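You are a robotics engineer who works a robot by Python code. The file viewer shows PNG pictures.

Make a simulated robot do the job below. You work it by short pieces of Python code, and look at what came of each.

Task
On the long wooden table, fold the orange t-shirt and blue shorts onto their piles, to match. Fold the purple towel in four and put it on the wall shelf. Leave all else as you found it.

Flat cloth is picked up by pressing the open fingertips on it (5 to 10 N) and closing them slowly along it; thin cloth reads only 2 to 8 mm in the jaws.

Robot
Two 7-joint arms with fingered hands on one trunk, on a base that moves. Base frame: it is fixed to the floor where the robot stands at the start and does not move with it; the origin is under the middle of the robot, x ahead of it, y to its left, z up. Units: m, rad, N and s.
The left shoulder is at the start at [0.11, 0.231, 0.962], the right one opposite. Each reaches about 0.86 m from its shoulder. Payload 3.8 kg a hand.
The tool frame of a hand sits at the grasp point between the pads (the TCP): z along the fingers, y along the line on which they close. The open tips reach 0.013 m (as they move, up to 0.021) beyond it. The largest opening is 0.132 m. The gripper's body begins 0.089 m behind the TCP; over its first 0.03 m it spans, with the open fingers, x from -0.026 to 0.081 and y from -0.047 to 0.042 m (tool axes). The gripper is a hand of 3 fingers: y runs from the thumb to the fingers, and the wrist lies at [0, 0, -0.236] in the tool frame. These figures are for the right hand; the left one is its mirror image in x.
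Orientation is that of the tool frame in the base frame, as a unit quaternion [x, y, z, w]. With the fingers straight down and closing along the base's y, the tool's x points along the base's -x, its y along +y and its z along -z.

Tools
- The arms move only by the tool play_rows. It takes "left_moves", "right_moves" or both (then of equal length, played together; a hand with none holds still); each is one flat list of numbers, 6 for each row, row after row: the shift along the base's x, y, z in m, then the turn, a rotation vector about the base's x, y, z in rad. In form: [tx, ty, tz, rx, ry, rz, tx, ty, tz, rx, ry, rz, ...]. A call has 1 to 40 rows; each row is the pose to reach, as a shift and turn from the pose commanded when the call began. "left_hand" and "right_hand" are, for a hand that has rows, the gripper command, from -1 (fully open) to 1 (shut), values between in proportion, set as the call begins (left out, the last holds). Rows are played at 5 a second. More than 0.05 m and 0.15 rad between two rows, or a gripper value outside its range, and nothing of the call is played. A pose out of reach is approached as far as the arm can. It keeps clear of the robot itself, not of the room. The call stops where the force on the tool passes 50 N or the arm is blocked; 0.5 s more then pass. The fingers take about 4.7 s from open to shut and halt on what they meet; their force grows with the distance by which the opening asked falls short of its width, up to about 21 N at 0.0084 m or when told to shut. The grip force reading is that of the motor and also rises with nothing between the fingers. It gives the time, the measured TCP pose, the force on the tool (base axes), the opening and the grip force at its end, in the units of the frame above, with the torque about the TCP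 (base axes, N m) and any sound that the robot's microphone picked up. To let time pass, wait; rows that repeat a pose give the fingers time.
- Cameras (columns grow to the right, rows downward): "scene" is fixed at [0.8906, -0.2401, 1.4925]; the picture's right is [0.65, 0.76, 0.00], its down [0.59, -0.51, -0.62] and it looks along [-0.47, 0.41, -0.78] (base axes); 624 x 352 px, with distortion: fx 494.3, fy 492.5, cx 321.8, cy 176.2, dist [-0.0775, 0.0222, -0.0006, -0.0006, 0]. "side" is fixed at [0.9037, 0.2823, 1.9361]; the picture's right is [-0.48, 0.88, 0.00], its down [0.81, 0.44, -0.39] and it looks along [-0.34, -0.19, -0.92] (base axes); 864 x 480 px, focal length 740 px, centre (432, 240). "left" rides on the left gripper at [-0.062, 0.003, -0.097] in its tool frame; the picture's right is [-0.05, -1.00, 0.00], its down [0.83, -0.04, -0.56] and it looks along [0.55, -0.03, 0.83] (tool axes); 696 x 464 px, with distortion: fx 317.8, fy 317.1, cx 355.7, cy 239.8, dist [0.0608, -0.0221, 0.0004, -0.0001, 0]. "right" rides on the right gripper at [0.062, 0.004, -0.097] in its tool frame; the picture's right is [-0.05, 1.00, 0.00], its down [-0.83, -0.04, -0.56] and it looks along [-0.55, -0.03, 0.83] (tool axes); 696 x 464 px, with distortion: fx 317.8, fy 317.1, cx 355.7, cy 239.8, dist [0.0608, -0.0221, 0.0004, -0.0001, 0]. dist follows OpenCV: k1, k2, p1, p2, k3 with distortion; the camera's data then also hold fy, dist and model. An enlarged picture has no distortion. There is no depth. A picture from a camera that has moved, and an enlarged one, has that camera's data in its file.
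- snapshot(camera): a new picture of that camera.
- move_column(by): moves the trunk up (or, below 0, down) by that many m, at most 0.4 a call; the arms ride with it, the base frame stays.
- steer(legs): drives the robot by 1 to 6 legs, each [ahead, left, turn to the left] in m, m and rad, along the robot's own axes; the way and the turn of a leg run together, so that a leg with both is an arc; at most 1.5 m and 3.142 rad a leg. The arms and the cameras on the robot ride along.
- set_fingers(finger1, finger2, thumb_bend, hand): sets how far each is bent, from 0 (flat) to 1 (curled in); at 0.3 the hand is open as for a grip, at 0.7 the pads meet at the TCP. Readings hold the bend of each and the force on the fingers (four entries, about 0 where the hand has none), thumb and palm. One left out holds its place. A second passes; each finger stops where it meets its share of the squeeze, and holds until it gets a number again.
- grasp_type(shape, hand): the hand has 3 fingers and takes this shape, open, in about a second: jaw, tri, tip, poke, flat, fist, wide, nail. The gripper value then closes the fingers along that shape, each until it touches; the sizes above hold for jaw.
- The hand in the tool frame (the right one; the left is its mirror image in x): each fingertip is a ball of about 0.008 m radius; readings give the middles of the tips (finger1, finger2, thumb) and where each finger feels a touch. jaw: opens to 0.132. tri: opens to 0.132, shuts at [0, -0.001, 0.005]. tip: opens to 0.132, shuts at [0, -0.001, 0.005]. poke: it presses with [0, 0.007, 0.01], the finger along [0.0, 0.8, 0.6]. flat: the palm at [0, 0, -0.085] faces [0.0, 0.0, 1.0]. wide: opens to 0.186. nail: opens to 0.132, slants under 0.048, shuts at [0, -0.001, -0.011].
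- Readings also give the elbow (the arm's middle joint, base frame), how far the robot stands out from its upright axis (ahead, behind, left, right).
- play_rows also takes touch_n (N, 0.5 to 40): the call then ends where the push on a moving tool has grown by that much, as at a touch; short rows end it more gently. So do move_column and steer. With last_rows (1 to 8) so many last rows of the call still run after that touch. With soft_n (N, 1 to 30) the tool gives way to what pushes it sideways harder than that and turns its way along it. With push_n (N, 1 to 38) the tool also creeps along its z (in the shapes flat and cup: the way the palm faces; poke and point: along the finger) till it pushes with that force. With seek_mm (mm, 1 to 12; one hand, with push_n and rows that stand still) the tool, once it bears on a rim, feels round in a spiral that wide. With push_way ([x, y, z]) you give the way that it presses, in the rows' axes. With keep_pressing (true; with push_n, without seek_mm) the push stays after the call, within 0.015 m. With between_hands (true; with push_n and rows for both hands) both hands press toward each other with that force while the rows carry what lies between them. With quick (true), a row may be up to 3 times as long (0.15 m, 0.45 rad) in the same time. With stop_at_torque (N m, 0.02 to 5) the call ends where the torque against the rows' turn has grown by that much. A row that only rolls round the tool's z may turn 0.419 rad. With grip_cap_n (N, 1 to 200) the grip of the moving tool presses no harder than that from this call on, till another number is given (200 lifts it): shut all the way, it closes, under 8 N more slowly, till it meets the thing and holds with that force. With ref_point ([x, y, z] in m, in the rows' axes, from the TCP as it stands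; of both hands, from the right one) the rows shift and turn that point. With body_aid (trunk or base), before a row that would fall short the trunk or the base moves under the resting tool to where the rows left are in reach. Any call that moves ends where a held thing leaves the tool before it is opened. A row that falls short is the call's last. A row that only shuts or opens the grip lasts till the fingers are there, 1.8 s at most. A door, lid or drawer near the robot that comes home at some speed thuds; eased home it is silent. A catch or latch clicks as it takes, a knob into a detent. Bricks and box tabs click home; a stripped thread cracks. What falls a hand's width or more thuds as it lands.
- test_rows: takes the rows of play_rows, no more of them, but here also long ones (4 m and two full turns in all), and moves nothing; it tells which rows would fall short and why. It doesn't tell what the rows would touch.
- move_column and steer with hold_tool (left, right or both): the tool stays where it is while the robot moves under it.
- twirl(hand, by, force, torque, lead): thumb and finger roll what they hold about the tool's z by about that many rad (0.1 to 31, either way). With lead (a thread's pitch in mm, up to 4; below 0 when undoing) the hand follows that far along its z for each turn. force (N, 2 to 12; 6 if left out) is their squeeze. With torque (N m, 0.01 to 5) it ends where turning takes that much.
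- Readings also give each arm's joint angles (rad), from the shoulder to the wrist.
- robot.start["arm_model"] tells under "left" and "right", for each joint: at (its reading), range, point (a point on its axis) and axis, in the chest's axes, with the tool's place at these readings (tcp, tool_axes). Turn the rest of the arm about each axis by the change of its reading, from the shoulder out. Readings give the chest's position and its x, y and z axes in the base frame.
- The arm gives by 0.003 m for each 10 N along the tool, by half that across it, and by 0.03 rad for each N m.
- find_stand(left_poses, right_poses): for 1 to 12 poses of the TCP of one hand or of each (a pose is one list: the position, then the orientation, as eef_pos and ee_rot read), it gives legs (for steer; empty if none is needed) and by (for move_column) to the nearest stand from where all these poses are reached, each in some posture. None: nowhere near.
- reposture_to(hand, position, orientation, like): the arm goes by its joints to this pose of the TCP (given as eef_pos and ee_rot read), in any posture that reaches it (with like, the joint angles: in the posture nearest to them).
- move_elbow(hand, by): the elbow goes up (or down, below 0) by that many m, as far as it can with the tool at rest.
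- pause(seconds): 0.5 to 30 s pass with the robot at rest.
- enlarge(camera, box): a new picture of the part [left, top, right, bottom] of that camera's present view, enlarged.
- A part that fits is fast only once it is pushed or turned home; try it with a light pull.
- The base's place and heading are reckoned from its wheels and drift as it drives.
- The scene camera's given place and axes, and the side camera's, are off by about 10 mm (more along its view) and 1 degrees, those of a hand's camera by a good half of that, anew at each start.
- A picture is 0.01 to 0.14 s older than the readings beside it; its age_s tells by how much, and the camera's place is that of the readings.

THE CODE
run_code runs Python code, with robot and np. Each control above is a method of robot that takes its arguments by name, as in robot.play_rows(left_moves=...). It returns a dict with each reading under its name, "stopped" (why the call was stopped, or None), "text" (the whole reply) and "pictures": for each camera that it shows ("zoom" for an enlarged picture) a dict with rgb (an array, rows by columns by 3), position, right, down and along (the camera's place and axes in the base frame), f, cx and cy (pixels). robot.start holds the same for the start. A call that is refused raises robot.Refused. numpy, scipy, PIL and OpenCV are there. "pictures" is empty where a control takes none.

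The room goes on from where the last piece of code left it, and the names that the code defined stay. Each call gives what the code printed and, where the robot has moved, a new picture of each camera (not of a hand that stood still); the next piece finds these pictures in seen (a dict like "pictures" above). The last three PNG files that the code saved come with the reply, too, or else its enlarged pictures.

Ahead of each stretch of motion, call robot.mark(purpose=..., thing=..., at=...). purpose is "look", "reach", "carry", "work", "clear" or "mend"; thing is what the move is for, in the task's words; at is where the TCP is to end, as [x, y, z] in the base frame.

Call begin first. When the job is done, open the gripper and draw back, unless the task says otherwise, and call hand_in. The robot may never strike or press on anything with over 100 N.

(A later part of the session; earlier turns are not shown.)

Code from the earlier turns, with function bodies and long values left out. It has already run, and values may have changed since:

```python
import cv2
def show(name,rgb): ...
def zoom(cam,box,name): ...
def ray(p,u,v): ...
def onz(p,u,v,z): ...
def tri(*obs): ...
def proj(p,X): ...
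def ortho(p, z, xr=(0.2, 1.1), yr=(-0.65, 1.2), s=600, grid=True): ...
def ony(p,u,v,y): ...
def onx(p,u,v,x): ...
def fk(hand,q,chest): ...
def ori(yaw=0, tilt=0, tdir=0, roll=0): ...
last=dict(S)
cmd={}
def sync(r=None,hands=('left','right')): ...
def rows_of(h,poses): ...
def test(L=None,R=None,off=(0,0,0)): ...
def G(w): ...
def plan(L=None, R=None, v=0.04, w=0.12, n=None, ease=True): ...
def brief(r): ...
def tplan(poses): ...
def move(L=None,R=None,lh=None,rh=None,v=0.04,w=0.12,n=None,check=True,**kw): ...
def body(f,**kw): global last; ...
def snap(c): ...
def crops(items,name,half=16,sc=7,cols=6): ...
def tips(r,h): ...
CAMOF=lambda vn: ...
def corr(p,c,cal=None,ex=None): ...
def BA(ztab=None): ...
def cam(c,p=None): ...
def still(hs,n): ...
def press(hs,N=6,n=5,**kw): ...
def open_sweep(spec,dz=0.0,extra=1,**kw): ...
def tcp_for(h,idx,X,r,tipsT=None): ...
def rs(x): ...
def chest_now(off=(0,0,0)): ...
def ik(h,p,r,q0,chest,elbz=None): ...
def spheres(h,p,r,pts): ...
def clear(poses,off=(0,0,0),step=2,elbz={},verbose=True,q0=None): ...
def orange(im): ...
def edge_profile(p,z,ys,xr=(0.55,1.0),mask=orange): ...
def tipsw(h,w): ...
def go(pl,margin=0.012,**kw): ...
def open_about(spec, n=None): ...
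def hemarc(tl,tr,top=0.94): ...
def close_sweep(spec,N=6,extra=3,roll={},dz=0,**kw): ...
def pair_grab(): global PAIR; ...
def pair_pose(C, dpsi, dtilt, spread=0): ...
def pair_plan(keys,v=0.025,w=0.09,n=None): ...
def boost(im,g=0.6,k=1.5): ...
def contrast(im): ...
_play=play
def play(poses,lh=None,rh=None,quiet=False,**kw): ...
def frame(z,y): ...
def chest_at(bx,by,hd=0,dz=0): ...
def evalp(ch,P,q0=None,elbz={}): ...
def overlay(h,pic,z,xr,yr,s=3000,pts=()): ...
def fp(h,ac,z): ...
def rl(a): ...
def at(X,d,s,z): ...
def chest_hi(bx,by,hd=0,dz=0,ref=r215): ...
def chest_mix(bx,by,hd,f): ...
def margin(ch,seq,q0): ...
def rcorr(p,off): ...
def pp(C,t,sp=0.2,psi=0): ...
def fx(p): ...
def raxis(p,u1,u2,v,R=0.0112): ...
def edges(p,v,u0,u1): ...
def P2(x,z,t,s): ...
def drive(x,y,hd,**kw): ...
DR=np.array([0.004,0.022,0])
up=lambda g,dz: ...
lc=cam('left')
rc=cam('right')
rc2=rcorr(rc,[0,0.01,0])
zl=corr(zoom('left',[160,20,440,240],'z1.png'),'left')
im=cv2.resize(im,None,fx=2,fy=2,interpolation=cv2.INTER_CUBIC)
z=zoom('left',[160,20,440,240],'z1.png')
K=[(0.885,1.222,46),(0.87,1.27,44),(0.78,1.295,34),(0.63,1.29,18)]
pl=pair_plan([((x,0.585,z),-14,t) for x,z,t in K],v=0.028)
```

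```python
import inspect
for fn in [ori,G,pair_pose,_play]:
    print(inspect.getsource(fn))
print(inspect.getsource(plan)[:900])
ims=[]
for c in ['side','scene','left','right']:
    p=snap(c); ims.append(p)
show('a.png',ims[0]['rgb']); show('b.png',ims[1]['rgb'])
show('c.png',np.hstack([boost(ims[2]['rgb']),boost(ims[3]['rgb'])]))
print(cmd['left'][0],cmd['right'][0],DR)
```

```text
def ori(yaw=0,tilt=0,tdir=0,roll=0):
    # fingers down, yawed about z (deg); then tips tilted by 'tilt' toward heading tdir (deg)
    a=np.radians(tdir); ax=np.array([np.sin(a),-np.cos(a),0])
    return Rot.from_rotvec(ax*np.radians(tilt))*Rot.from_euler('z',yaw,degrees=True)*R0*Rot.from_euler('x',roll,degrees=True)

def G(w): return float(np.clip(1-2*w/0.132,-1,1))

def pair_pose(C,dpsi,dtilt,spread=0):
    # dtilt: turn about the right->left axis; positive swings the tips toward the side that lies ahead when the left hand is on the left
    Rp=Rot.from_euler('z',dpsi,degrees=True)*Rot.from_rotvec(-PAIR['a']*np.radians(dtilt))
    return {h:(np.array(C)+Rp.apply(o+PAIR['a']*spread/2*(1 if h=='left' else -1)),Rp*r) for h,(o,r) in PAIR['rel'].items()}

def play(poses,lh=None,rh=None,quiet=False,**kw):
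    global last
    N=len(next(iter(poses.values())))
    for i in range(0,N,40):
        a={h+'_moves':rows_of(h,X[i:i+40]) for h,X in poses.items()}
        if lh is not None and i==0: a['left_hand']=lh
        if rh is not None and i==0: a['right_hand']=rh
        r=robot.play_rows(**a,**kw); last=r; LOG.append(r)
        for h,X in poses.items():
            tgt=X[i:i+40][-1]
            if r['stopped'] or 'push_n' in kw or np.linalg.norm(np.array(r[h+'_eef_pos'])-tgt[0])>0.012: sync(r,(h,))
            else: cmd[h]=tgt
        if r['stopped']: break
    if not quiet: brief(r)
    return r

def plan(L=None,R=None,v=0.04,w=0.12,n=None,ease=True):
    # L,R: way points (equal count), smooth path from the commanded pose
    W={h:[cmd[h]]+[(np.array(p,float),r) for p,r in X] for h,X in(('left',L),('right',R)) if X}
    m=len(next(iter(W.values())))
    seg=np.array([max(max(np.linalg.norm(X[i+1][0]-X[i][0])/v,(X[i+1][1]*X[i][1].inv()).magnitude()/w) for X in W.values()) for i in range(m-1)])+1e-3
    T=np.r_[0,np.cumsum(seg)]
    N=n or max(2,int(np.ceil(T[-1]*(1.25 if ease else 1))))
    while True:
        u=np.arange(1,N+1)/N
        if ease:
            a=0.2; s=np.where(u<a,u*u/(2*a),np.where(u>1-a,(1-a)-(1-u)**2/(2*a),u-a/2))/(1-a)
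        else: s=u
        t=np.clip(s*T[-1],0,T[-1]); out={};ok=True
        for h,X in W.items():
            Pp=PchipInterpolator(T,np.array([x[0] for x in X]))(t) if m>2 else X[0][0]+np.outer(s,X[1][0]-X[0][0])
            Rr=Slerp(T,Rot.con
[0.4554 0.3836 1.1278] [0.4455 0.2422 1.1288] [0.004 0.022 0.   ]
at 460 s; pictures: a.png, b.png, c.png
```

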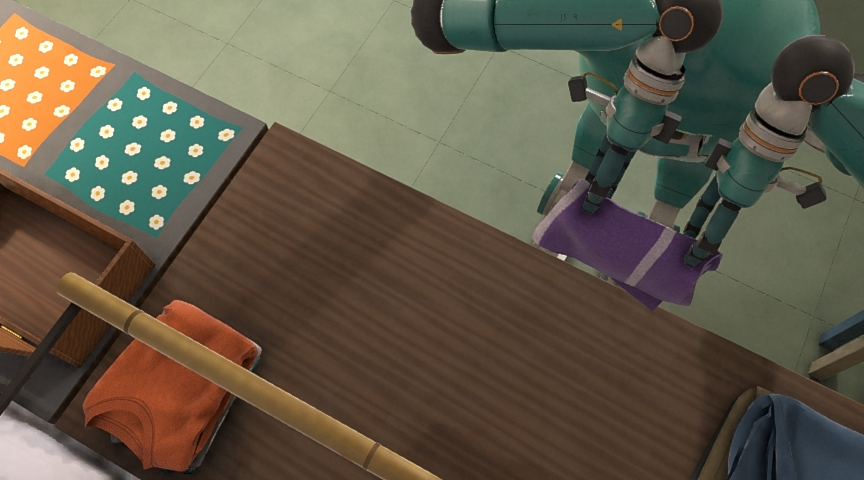

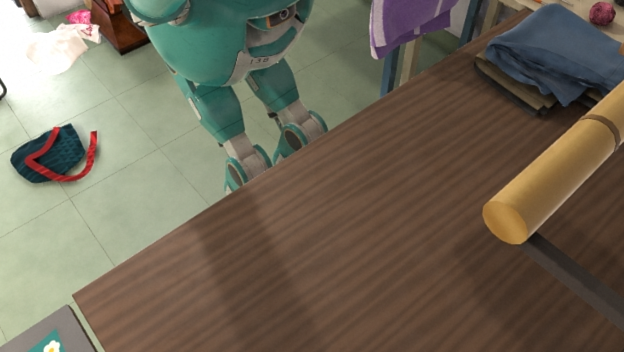

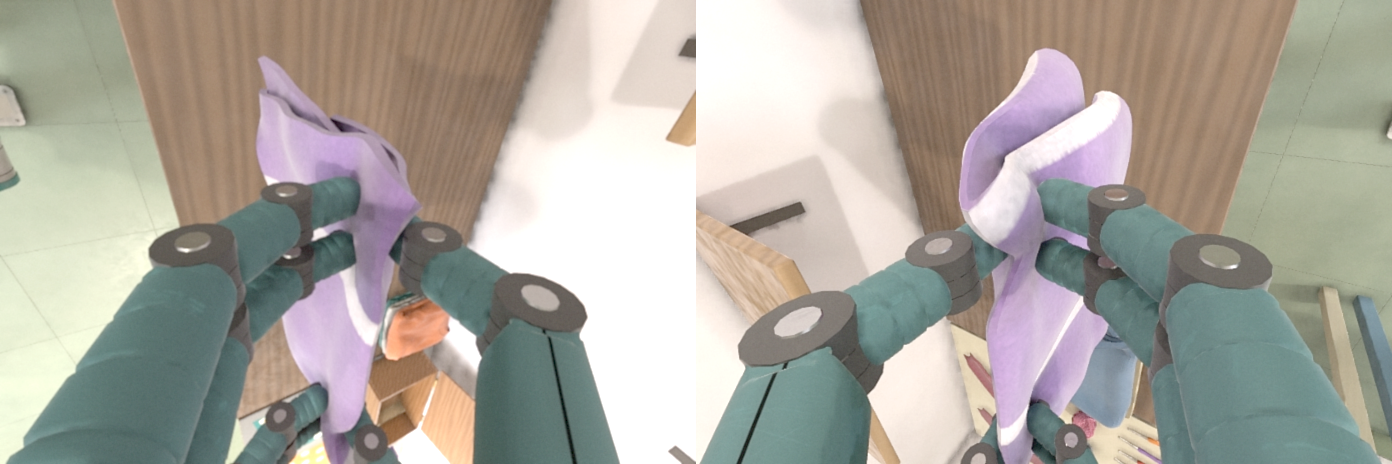

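```python
pair_grab()
print(PAIR['C'],PAIR['a'],last['stands out'],last['chest position'])
C0=PAIR['C'].copy()
keys=[(C0,0,0,0),((0.385,0.30,1.02),0,-9,-0.003),((0.338,0.285,0.90),0,-17,-0.003),((0.345,0.28,0.845),0,-19,-0.003),((0.41,0.28,0.822),0,-19,-0.003),((0.49,0.28,0.816),0,-19,-0.003),((0.575,0.28,0.814),0,-19,-0.003)]
pl=pair_plan(keys,v=0.022)
print(len(pl['left']))
print(tplan(pl))
b=clear(pl,step=1,verbose=True)
for i in range(0,len(pl['left']),3): print(i,pl['left'][i][0].round(3),pl['right'][i][0].round(3))
```

```text
[0.45045 0.3129  1.1283 ] [0.06984317 0.99755798 0.        ] [0.51, 0.29, 0.42, 0.37] [0.0354, 0.2882, 0.9882]
32
every row is in reach
left q end [ 2.14  0.85 -1.29  1.52 -1.63  1.56  1.16] elbow [0.393 0.61  1.027]
right q end [ 2.14  0.91 -1.3   1.61  1.51 -1.54 -1.97] elbow [ 0.385 -0.053  1.03 ]
{('arms',): (np.float64(0.045), 7, 'hand', 'hand')}
0 [0.454 0.383 1.126] [0.445 0.242 1.127]
3 [0.44  0.381 1.106] [0.43  0.24  1.107]
6 [0.411 0.374 1.06 ] [0.401 0.235 1.061]
9 [0.382 0.367 1.003] [0.372 0.229 1.004]
12 [0.352 0.359 0.945] [0.343 0.221 0.946]
15 [0.343 0.352 0.882] [0.334 0.214 0.883]
18 [0.366 0.349 0.833] [0.356 0.211 0.834]
21 [0.434 0.349 0.819] [0.425 0.211 0.82 ]
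24 [0.499 0.349 0.815] [0.489 0.211 0.816]
27 [0.553 0.349 0.814] [0.544 0.211 0.815]
30 [0.578 0.349 0.814] [0.569 0.211 0.814]
at 460 s; pictures: scene, side
```

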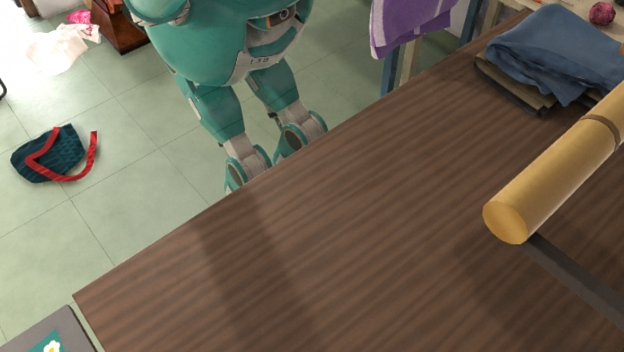

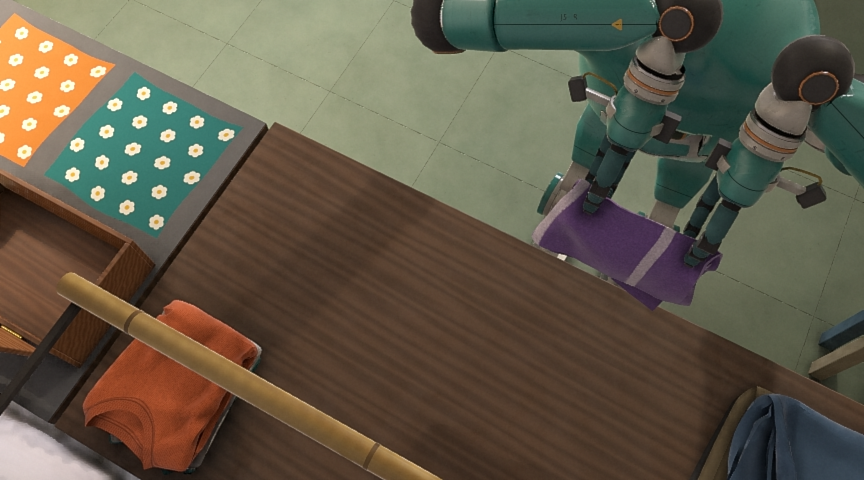

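```python
robot.mark(purpose='mend',thing='purple towel',at=[0.575,0.28,0.814])
r=go(pl)
zoom('side',[440,180,760,420],'a.png')
```

```text
{('arms',): (np.float64(0.045), 7, 'hand', 'hand')}
t 467.1 stopped: None
  left pos [0.5791, 0.3498, 0.8135] F [-1.0, -0.2, 1.0] w 0.0032 ff 16.3 [0.1, 0.1, 0.1, 0.1, 0.1, 0.0] q [2.162, 0.853, -1.328, 1.527, -1.613, 1.531, 1.168] elb [0.3918, 0.6101, 1.034]
  right pos [0.5703, 0.2098, 0.8152] F [-1.0, 0.3, 2.9] w 0.0083 ff 15.8 [0.0, 0.0, 0.0, 0.0, 0.1, 0.1] q [2.122, 0.901, -1.276, 1.602, 1.499, -1.557, -1.979] elb [0.386, -0.053, 1.027]
at 467 s; pictures: scene, right, left, side, a.png
```

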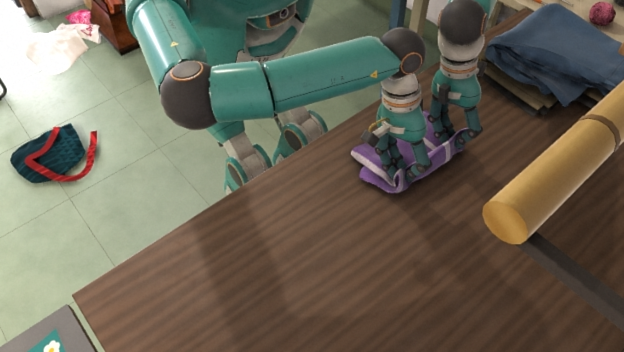

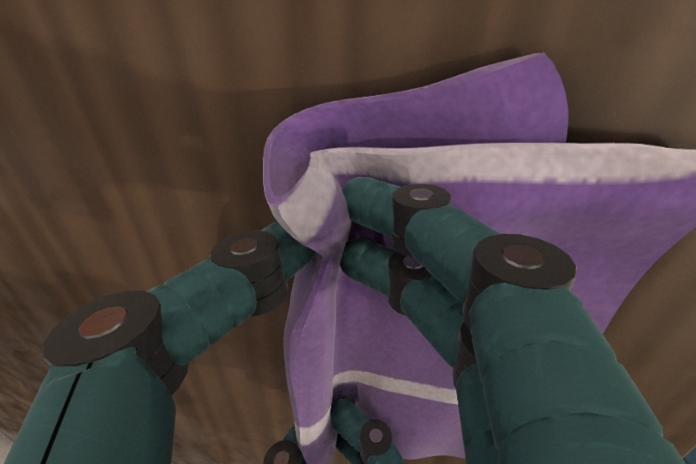

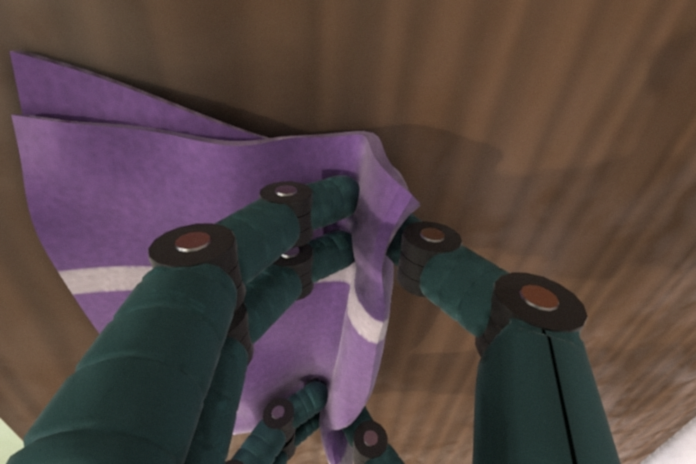

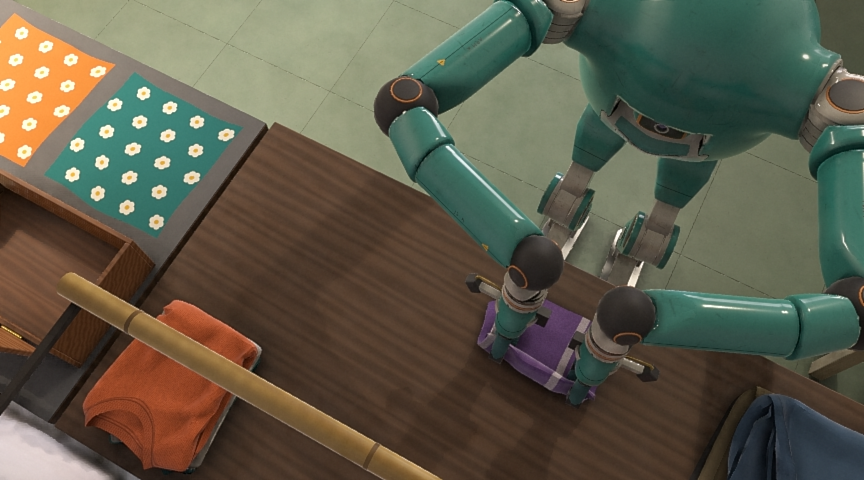

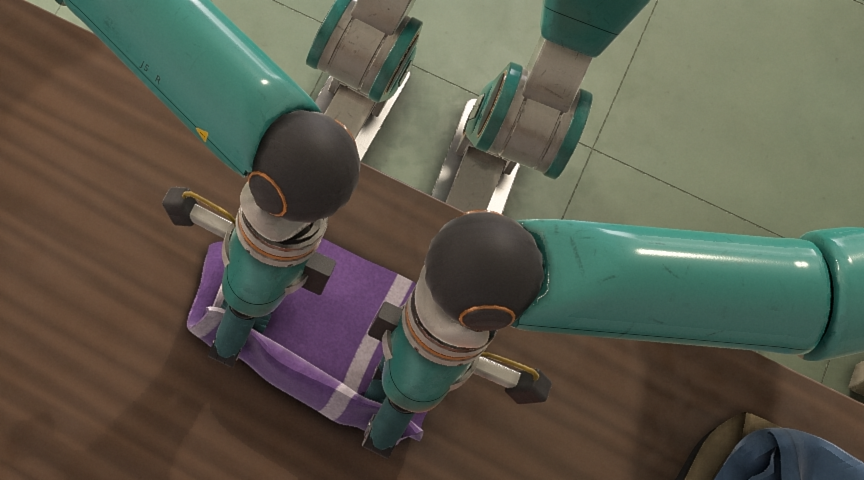

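```python
pL=cam('left'); pR=cam('right')
a=overlay('left',pL,0.792,(0.40,0.65),(0.15,0.45),2600)
b=overlay('right',pR,0.794,(0.40,0.65),(0.12,0.42),2600)
show('a.png',np.hstack([a,b]))
print(tips(last,'left').round(4)); print(tips(last,'right').round(4))
for nm,(u,v) in dict(outerTop=(13,116),innerTop=(12,51)).items():
    print(nm,onz(pL,u,v,0.795).round(3),onz(pL,u,v,0.79).round(3))
for nm,(u,v) in dict(bottomCorner=(546,53),bottomEdge=(568,130)).items():
    print(nm,onz(pR,u,v,0.792).round(3))
z=zoom('scene',[330,100,500,210],'b.png')
```

```text
[[0.5773 0.3615 0.8064]
 [0.577  0.3376 0.8076]
 [0.597  0.3496 0.8124]]
[[0.5651 0.1976 0.8082]
 [0.5666 0.2217 0.8096]
 [0.5877 0.2099 0.8155]]
outerTop [0.479 0.386 0.795] [0.475 0.385 0.79 ]
innerTop [0.486 0.404 0.795] [0.483 0.403 0.79 ]
bottomCorner [0.515 0.157 0.792]
bottomEdge [0.503 0.178 0.792]
at 467 s; pictures: a.png, b.png
```

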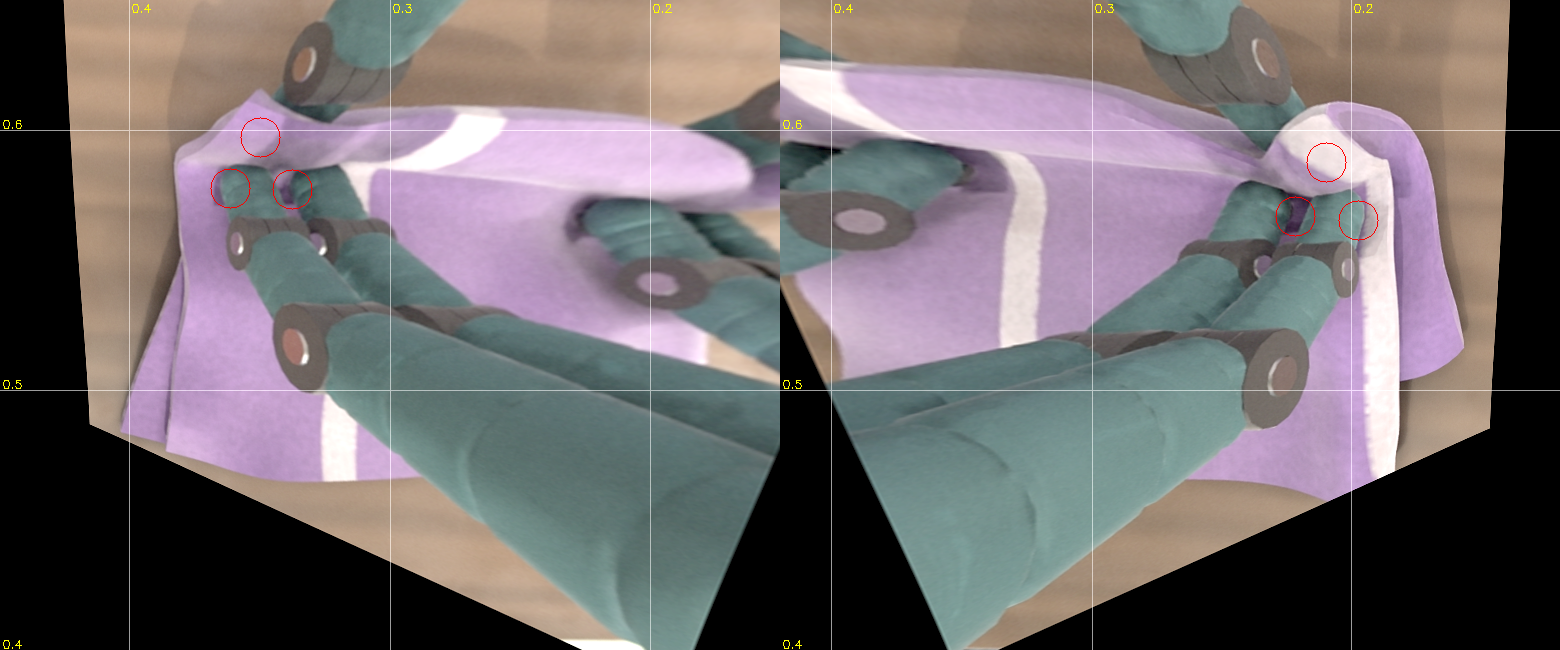

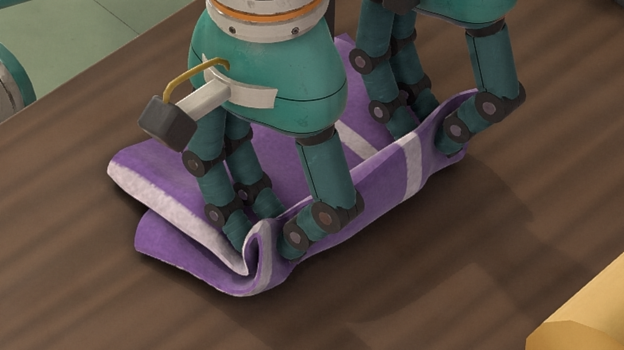

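```python
z1=zoom('left',[0,20,450,320],'a.png'); show('a.png',boost(z1['rgb'],0.7,1.6))
z2=zoom('side',[540,330,660,420],'b.png'); show('b.png',boost(z2['rgb'],0.7,1.6))
z3=zoom('scene',[400,105,490,175],'c.png'); show('c.png',boost(z3['rgb'],0.7,1.6))
```

```text
at 467 s; pictures: a.png, b.png, c.png
```

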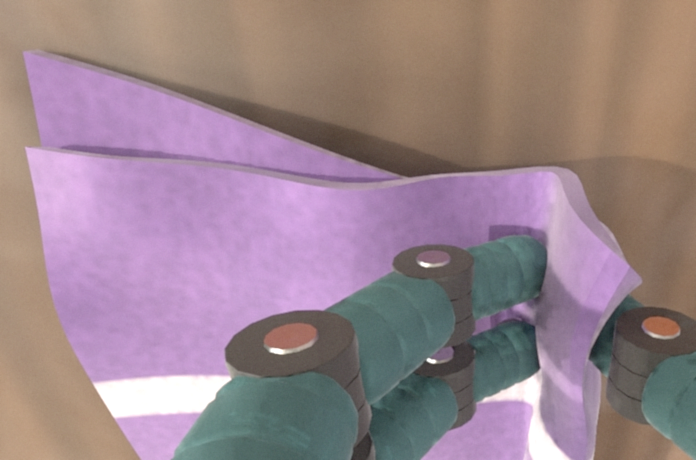

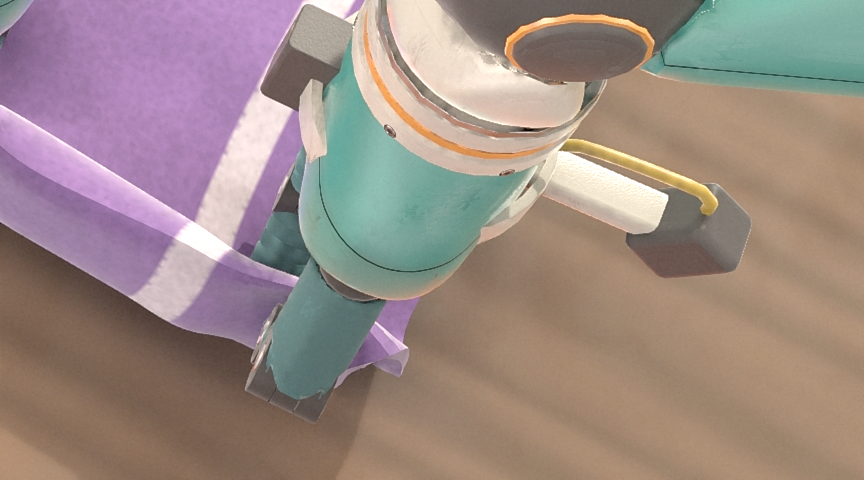

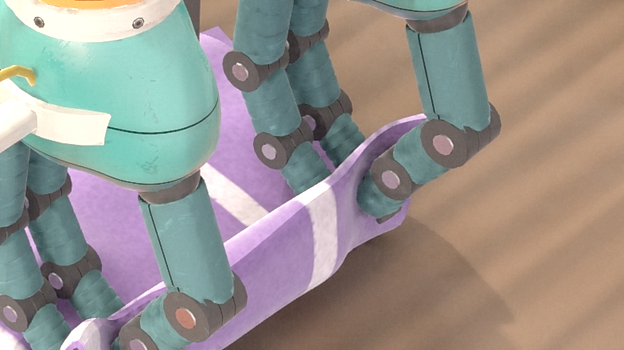

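```python
Z1=cam('left',z1); Z2=fx(cam('side',z2)); Z3=fx(cam('scene',z3))
print('crest L',tri((Z1,640,277),(Z2,408,352)),tri((Z2,408,352),(Z3,425,115)),tri((Z1,640,277),(Z3,425,115)))
print('corner',tri((Z1,27,148),(Z3,218,27)),tri((Z1,25,50),(Z3,218,27)))
for z in (0.785,0.795,0.805): print(z,onz(Z3,218,27,z).round(3),onz(Z1,25,50,z).round(3),onz(Z1,27,148,z).round(3))
S=fx(cam('side')); 
im=boost(ortho(fx(cam('side',robot.enlarge(camera='side',box=[460,280,640,420])['pictures']['zoom'])),0.793,(0.42,0.64),(0.12,0.44),3000))
im2=boost(ortho(fx(cam('scene',robot.enlarge(camera='scene',box=[330,100,500,210])['pictures']['zoom'])),0.793,(0.42,0.64),(0.12,0.44),3000))
show('a.png',im); show('b.png',im2)
```

```text
crest L (array([0.5934, 0.3729, 0.8374]), [0.0024, 0.0024]) (array([0.591 , 0.3717, 0.8324]), [0.0006, 0.0006]) (array([0.5942, 0.3719, 0.8338]), [0.0025, 0.0025])
corner (array([0.4817, 0.3863, 0.793 ]), [0.0036, 0.0036]) (array([0.4741, 0.402 , 0.7742]), [0.0007, 0.0007])
0.785 [0.481 0.392 0.785] [0.48  0.403 0.785] [0.472 0.384 0.785]
0.795 [0.487 0.382 0.795] [0.486 0.404 0.795] [0.479 0.387 0.795]
0.805 [0.493 0.373 0.805] [0.492 0.405 0.805] [0.486 0.389 0.805]
at 467 s; pictures: a.png, b.png
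```

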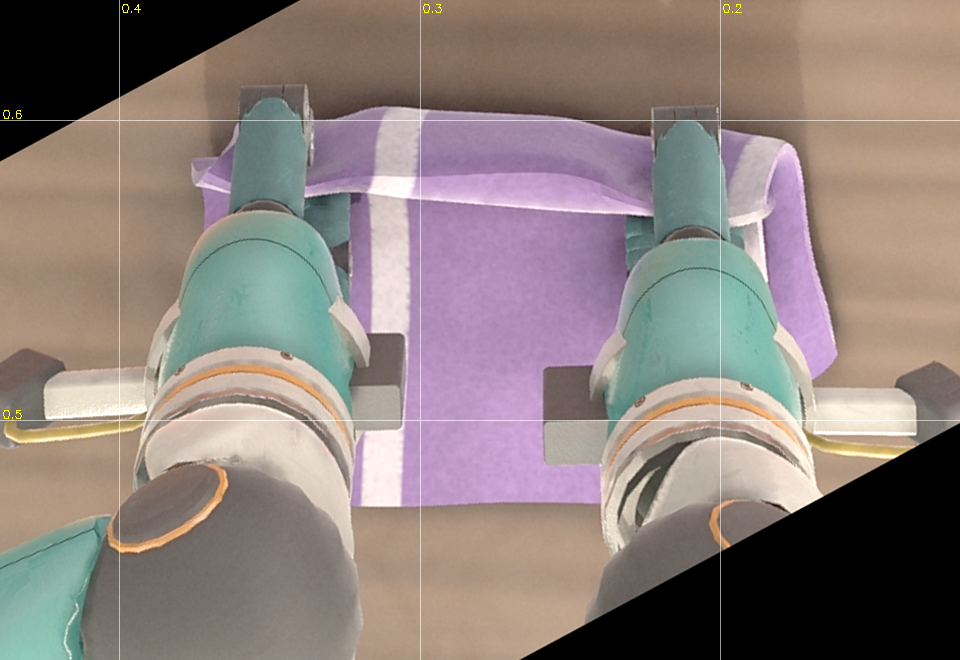

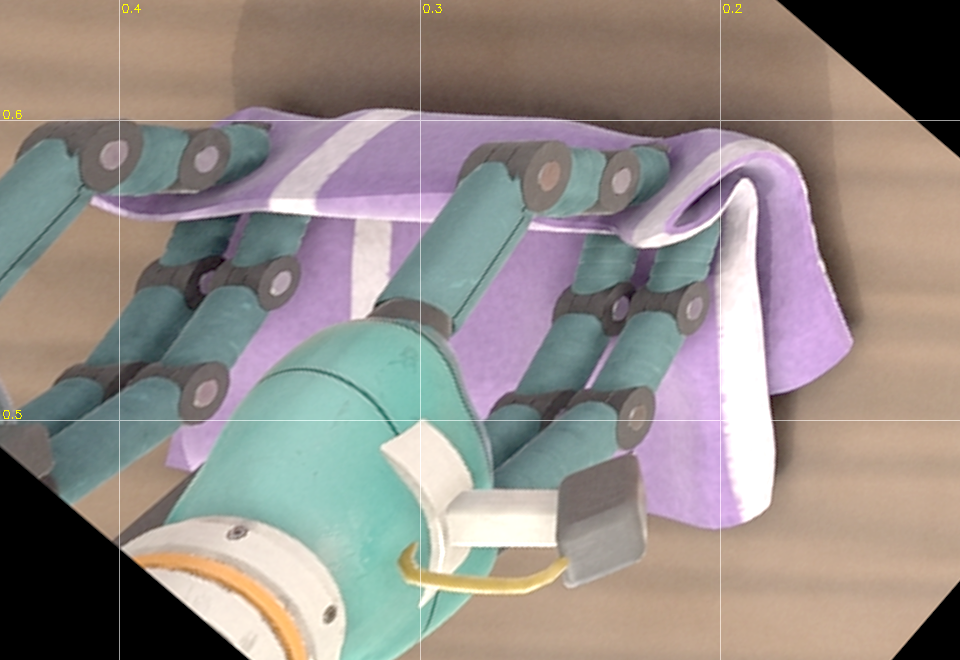

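```python
hs=fx(cam('side',ims[0])); hc=fx(cam('scene',ims[1])); hl=cam('left',ims[2]); hr=cam('right',ims[3])
def crop(p,box,k):
    im=cv2.resize(np.ascontiguousarray(p['rgb'][box[1]:box[3],box[0]:box[2]]),None,fx=k,fy=k,interpolation=cv2.INTER_CUBIC); return boost(im,0.7,1.6)
show('a.png',crop(hs,[520,160,740,320],5)); show('b.png',crop(hl,[230,40,450,240],4)); show('c.png',crop(hc,[360,0,470,70],8))
print('near corner 1',tri((hl,263,57),(hs,655,308)))
print('near corner 2',tri((hl,262,92),(hs,655,308)))
for uv in [(335,118),(370,128),(405,165),(418,205)]:
    print(uv,tri((hl,)+uv,(hs,688,303)),tri((hl,)+uv,(hs,720,257)))
```

```text
near corner 1 (array([0.4733, 0.4037, 0.9441]), [0.0194, 0.0194])
near corner 2 (array([0.4719, 0.3921, 0.9469]), [0.0079, 0.0079])
(335, 118) (array([0.4868, 0.4061, 1.0503]), [0.0006, 0.0006]) (array([0.4494, 0.4167, 1.1187]), [0.0087, 0.0087])
(370, 128) (array([0.4967, 0.4041, 1.0706]), [0.0008, 0.0008]) (array([0.4557, 0.4154, 1.13  ]), [0.0094, 0.0094])
(405, 165) (array([0.5058, 0.3961, 1.0948]), [0.0038, 0.0038]) (array([0.4621, 0.4103, 1.143 ]), [0.0065, 0.0065])
(418, 205) (array([0.5084, 0.3878, 1.1103]), [0.0111, 0.0111]) (array([0.4645, 0.4047, 1.1511]), [0.0019, 0.0019])
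at 467 s; pictures: a.png, b.png, c.png
```

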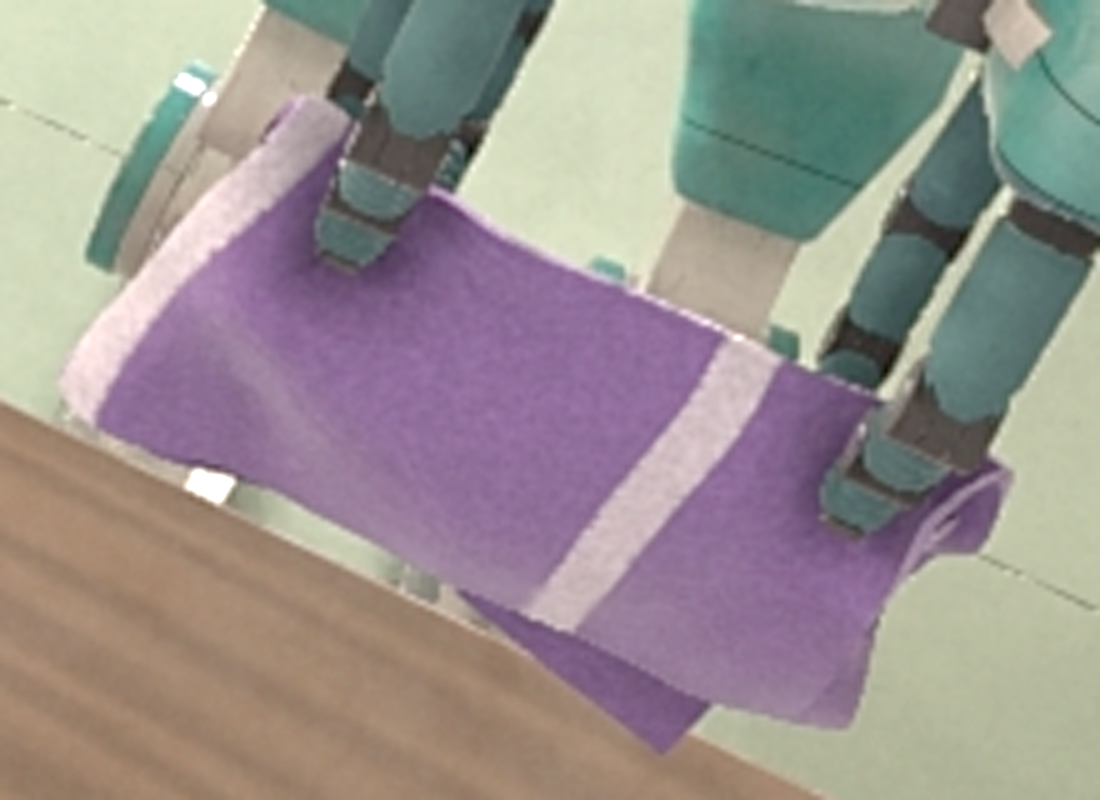

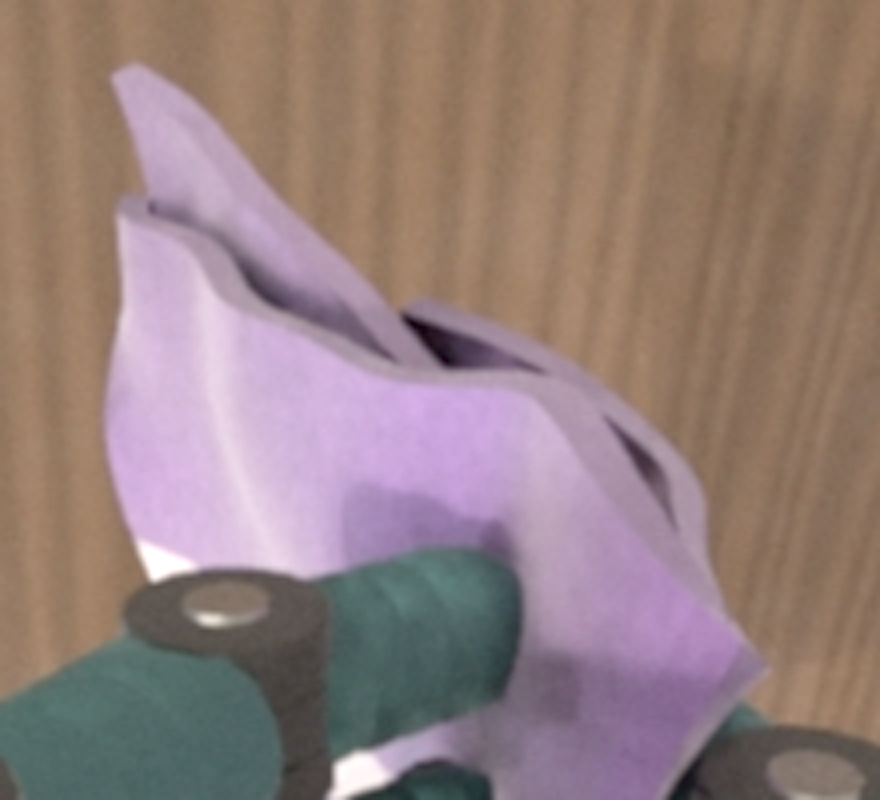

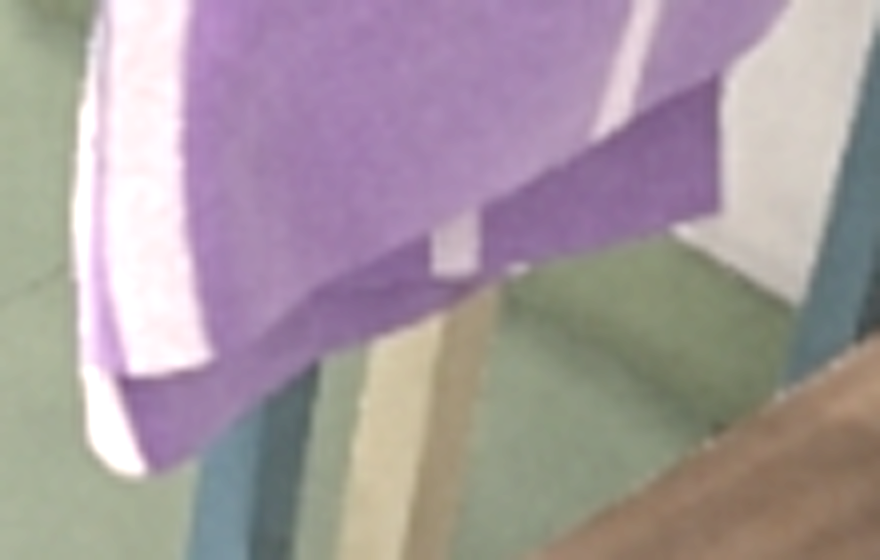

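```python
print('low corner',tri((hs,520+663/5,160+755/5),(hc,360+720/8,215/8)))
print('right near',tri((hr,1105-696,92),(hc,360+120/8,470/8)), tri((hr,1045-696,48),(hc,360+120/8,470/8)))
print('right far',tri((hs,520+75/5,160+410/5),(hc,360+160/8,375/8)),tri((hr,1045-696,48),(hc,360+130/8,375/8)))
X=tri((hs,520+663/5,160+755/5),(hc,360+720/8,215/8))[0]
print(proj(hl,X), proj(hr,X))
for uv in [(263,57),(262,92)]:
    o,d=ray(hl,*uv)
    for z in (1.05,1.03,1.01,0.99):
        P=o+d*(z-o[2])/d[2]; print(uv,P.round(3),proj(hs,P).round(0),proj(hc,P).round(0))
```

```text
low corner (array([0.4983, 0.3766, 1.0044]), [0.0003, 0.0003])
right near (array([0.4765, 0.2137, 1.0044]), [0.0016, 0.0016]) (array([0.5007, 0.1879, 1.0327]), [0.0, 0.0])
right far (array([0.4998, 0.1992, 1.0473]), [0.0016, 0.0016]) (array([0.4941, 0.1903, 1.048 ]), [0.0036, 0.0036])
[[320.82732897 142.18894137]] [[375.0947772  283.91961242]]
(263, 57) [0.45  0.434 1.05 ] [[718. 288.]] [[455. -20.]]
(263, 57) [0.456 0.432 1.03 ] [[710. 296.]] [[454.  -8.]]
(263, 57) [0.461 0.429 1.01 ] [[702. 304.]] [[453.   4.]]
(263, 57) [0.467 0.427 0.99 ] [[694. 311.]] [[453.  15.]]
(262, 92) [0.448 0.42  1.05 ] [[708. 282.]] [[449. -18.]]
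(262, 92) [0.453 0.416 1.03 ] [[699. 289.]] [[447.  -5.]]
(262, 92) [0.459 0.412 1.01 ] [[690. 296.]] [[446.   7.]]
(262, 92) [0.464 0.408 0.99 ] [[681. 303.]] [[445.  19.]]
at 467 s; pictures: none, as the robot has not moved
```

```python
spec={'left':dict(idx=[0,1],r1=ori(90,-7),w=0.07,d=(0.004,0,0.016)),'right':dict(idx=[0,1],r1=ori(90,-7),w=0.07,d=(0.002,0,0.016))}
pl=open_about(spec)
for h in pl: print(h,len(pl[h]),pl[h][-1][0].round(3))
print(tplan(pl))
print(robot.start['arm_model']['left'][5] if isinstance(robot.start['arm_model']['left'],list) else robot.start['arm_model']['left'].keys())
```

```text
left 14 [0.618 0.349 0.823]
right 14 [0.605 0.211 0.823]
every row is in reach
dict_keys(['at', 'range', 'point', 'axis', 'slides', 'tcp', 'tool_axes'])
at 467 s; pictures: scene, side
```

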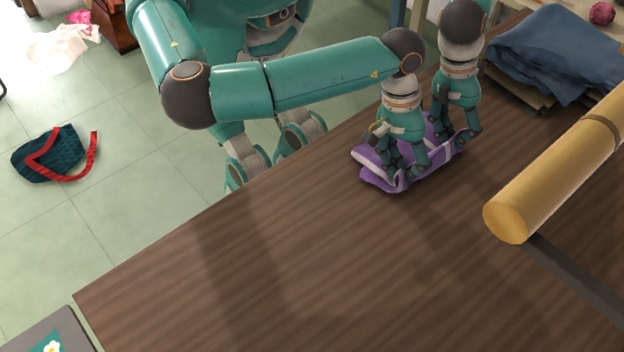

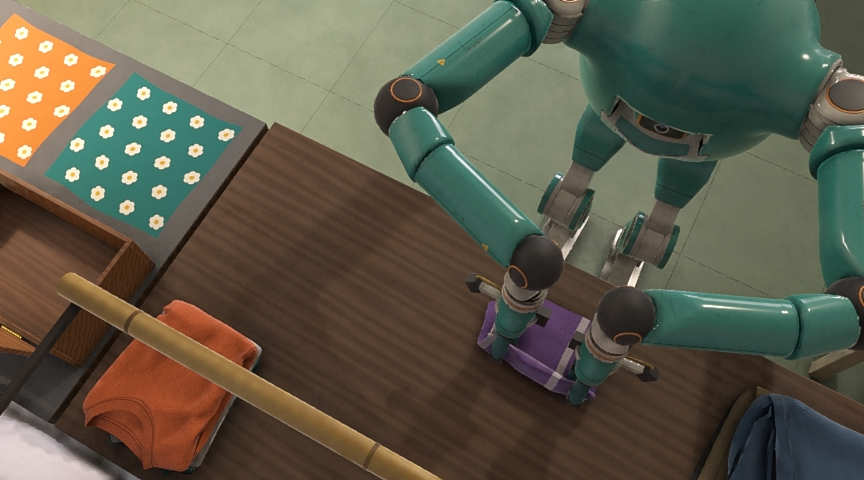

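```python
robot.mark(purpose='mend',thing='purple towel',at=[0.612,0.28,0.823])
r=play(pl,lh=G(0.07),rh=G(0.07))
def views(xr=(0.42,0.68),yr=(0.12,0.44),z=0.795):
    a=overlay('left',cam('left',snap('left')),z,xr,yr,2300)
    b=overlay('right',cam('right',snap('right')),z,xr,yr,2300)
    show('a.png',np.hstack([a,b]))
    global ZS,ZC
    ZC=robot.enlarge(camera='scene',box=[330,100,510,210])['pictures']['zoom']
    ZS=robot.enlarge(camera='side',box=[460,280,660,430])['pictures']['zoom']
    show('b.png',boost(ZC['rgb'],0.7,1.5)); show('c.png',boost(ortho(fx(cam('side',ZS)),z,xr,yr,3000)))
views()
print(tips(last,'left').round(4)); print(tips(last,'right').round(4))
```

```text
t 470.3 stopped: None
  left pos [0.6186, 0.3489, 0.8215] F [-0.2, 0.0, -0.5] w 0.0706 ff 0.0 [0.0, 0.0, 0.0, 0.1, 0.0, 0.0] q [2.208, 0.59, -1.316, 0.829, -1.435, 1.745, 0.745] elb [0.4051, 0.524, 1.0291]
  right pos [0.6044, 0.2103, 0.8224] F [0.5, 0.1, -1.0] w 0.0709 ff 0.1 [0.0, 0.0, 0.0, 0.0, 0.0, 0.0] q [2.169, 0.663, -1.26, 0.965, 1.684, -1.77, -2.344] elb [0.4031, 0.0232, 1.0239]
[[0.5753 0.3606 0.8217]
 [0.5753 0.3371 0.8211]
 [0.6623 0.349  0.813 ]]
[[0.5616 0.1984 0.8225]
 [0.561  0.2237 0.823 ]
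 [0.648  0.2096 0.8127]]
at 470 s; pictures: scene, right, left, side, a.png, b.png, c.png
```

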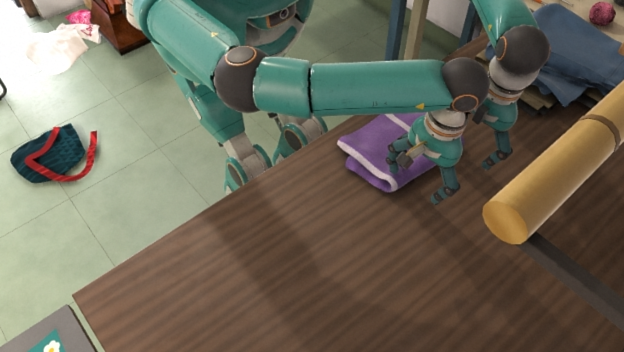

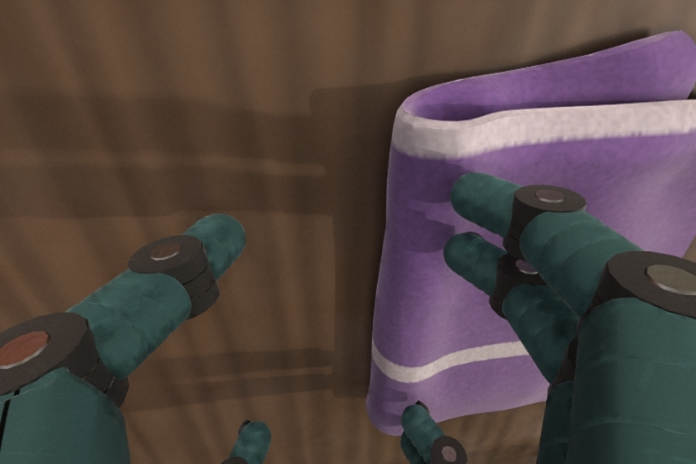

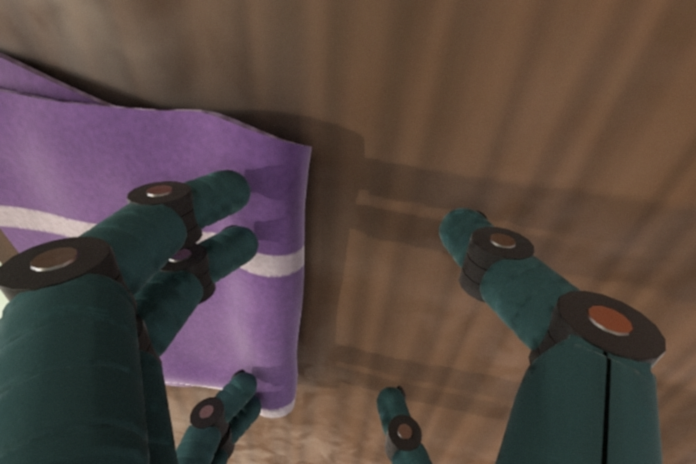

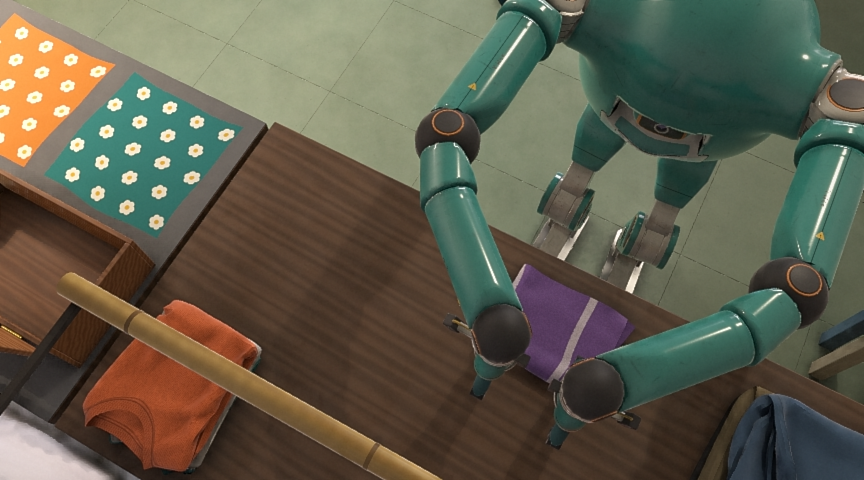

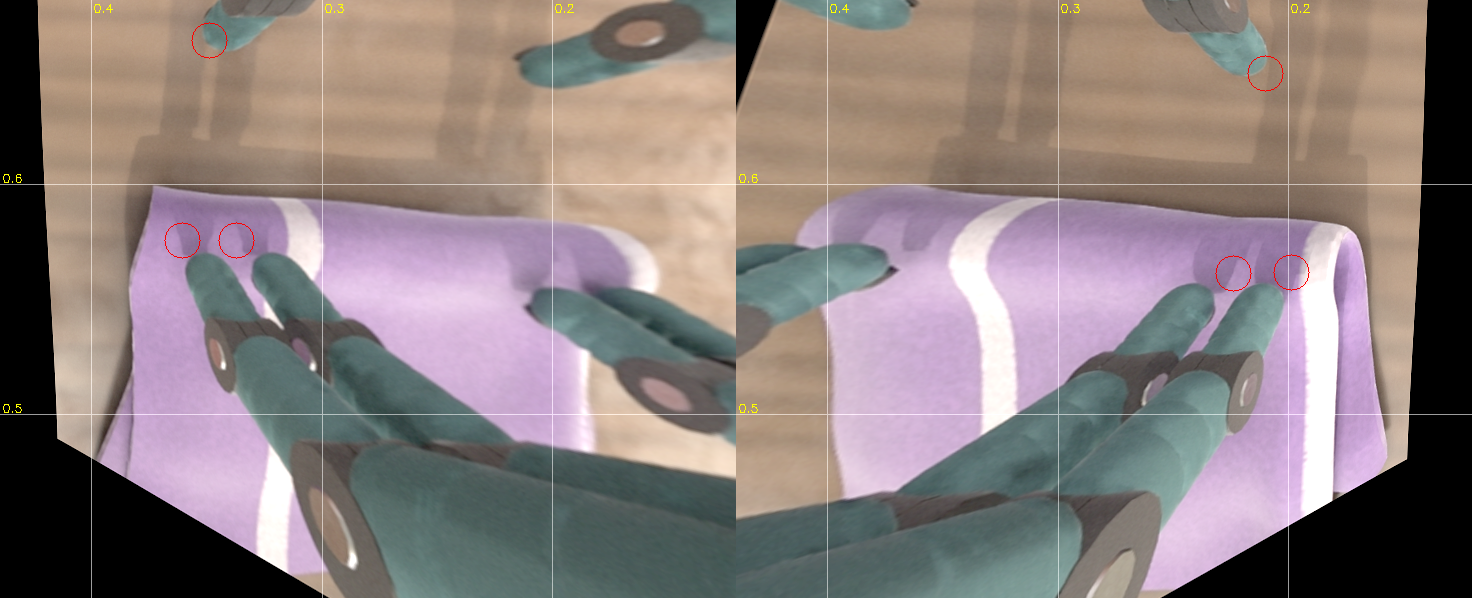

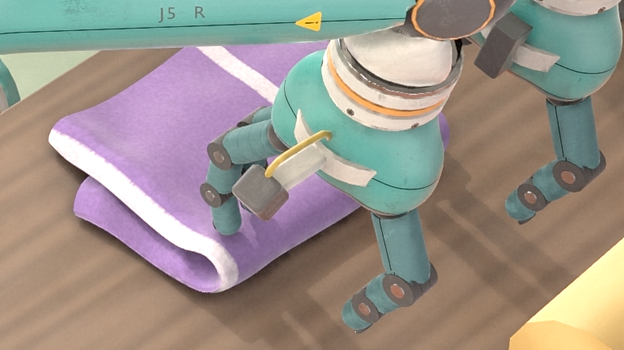

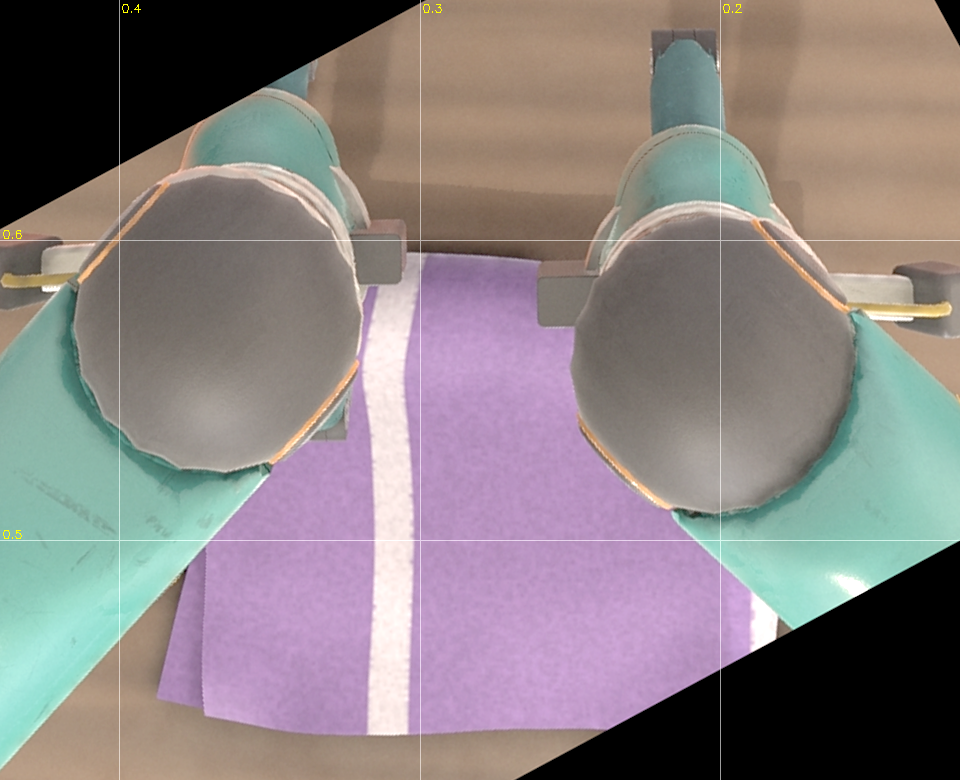

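```python
Cc=fx(cam('scene',ZC)); Ss=fx(cam('side',ZS))
show('a.png',boost(ortho(Cc,0.792,(0.39,0.62),(0.12,0.44),3000)))
pR=cam('right'); pL=cam('left')
print('bottom right corner',tri((pR,682,32),(Cc,76,212)))
print('top right corner',onz(Cc,50,140,0.790).round(3),onz(Cc,50,140,0.795).round(3))
print('stripe end',onz(Cc,205,48,0.790).round(3))
show('b.png',boost(ZS['rgb'],0.7,1.5))
print(robot.start['arm_model']['left']['range'],robot.start['arm_model']['right']['range'])
```

```text
bottom right corner (array([0.4889, 0.1553, 0.799 ]), [0.0034, 0.0034])
top right corner [0.434 0.185 0.79 ] [0.438 0.181 0.795]
stripe end [0.44  0.315 0.79 ]
[[-1.15192, 2.96706], [-0.40143, 2.56563], [-2.56563, 2.56563], [0.03491, 2.51327], [-2.86234, 2.86234], [-2.00713, 2.00713], [-3.00197, 3.00197]] [[-1.15192, 2.96706], [-0.40143, 2.56563], [-2.56563, 2.56563], [0.03491, 2.51327], [-2.86234, 2.86234], [-2.00713, 2.00713], [-3.00197, 3.00197]]
at 470 s; pictures: a.png, b.png
```

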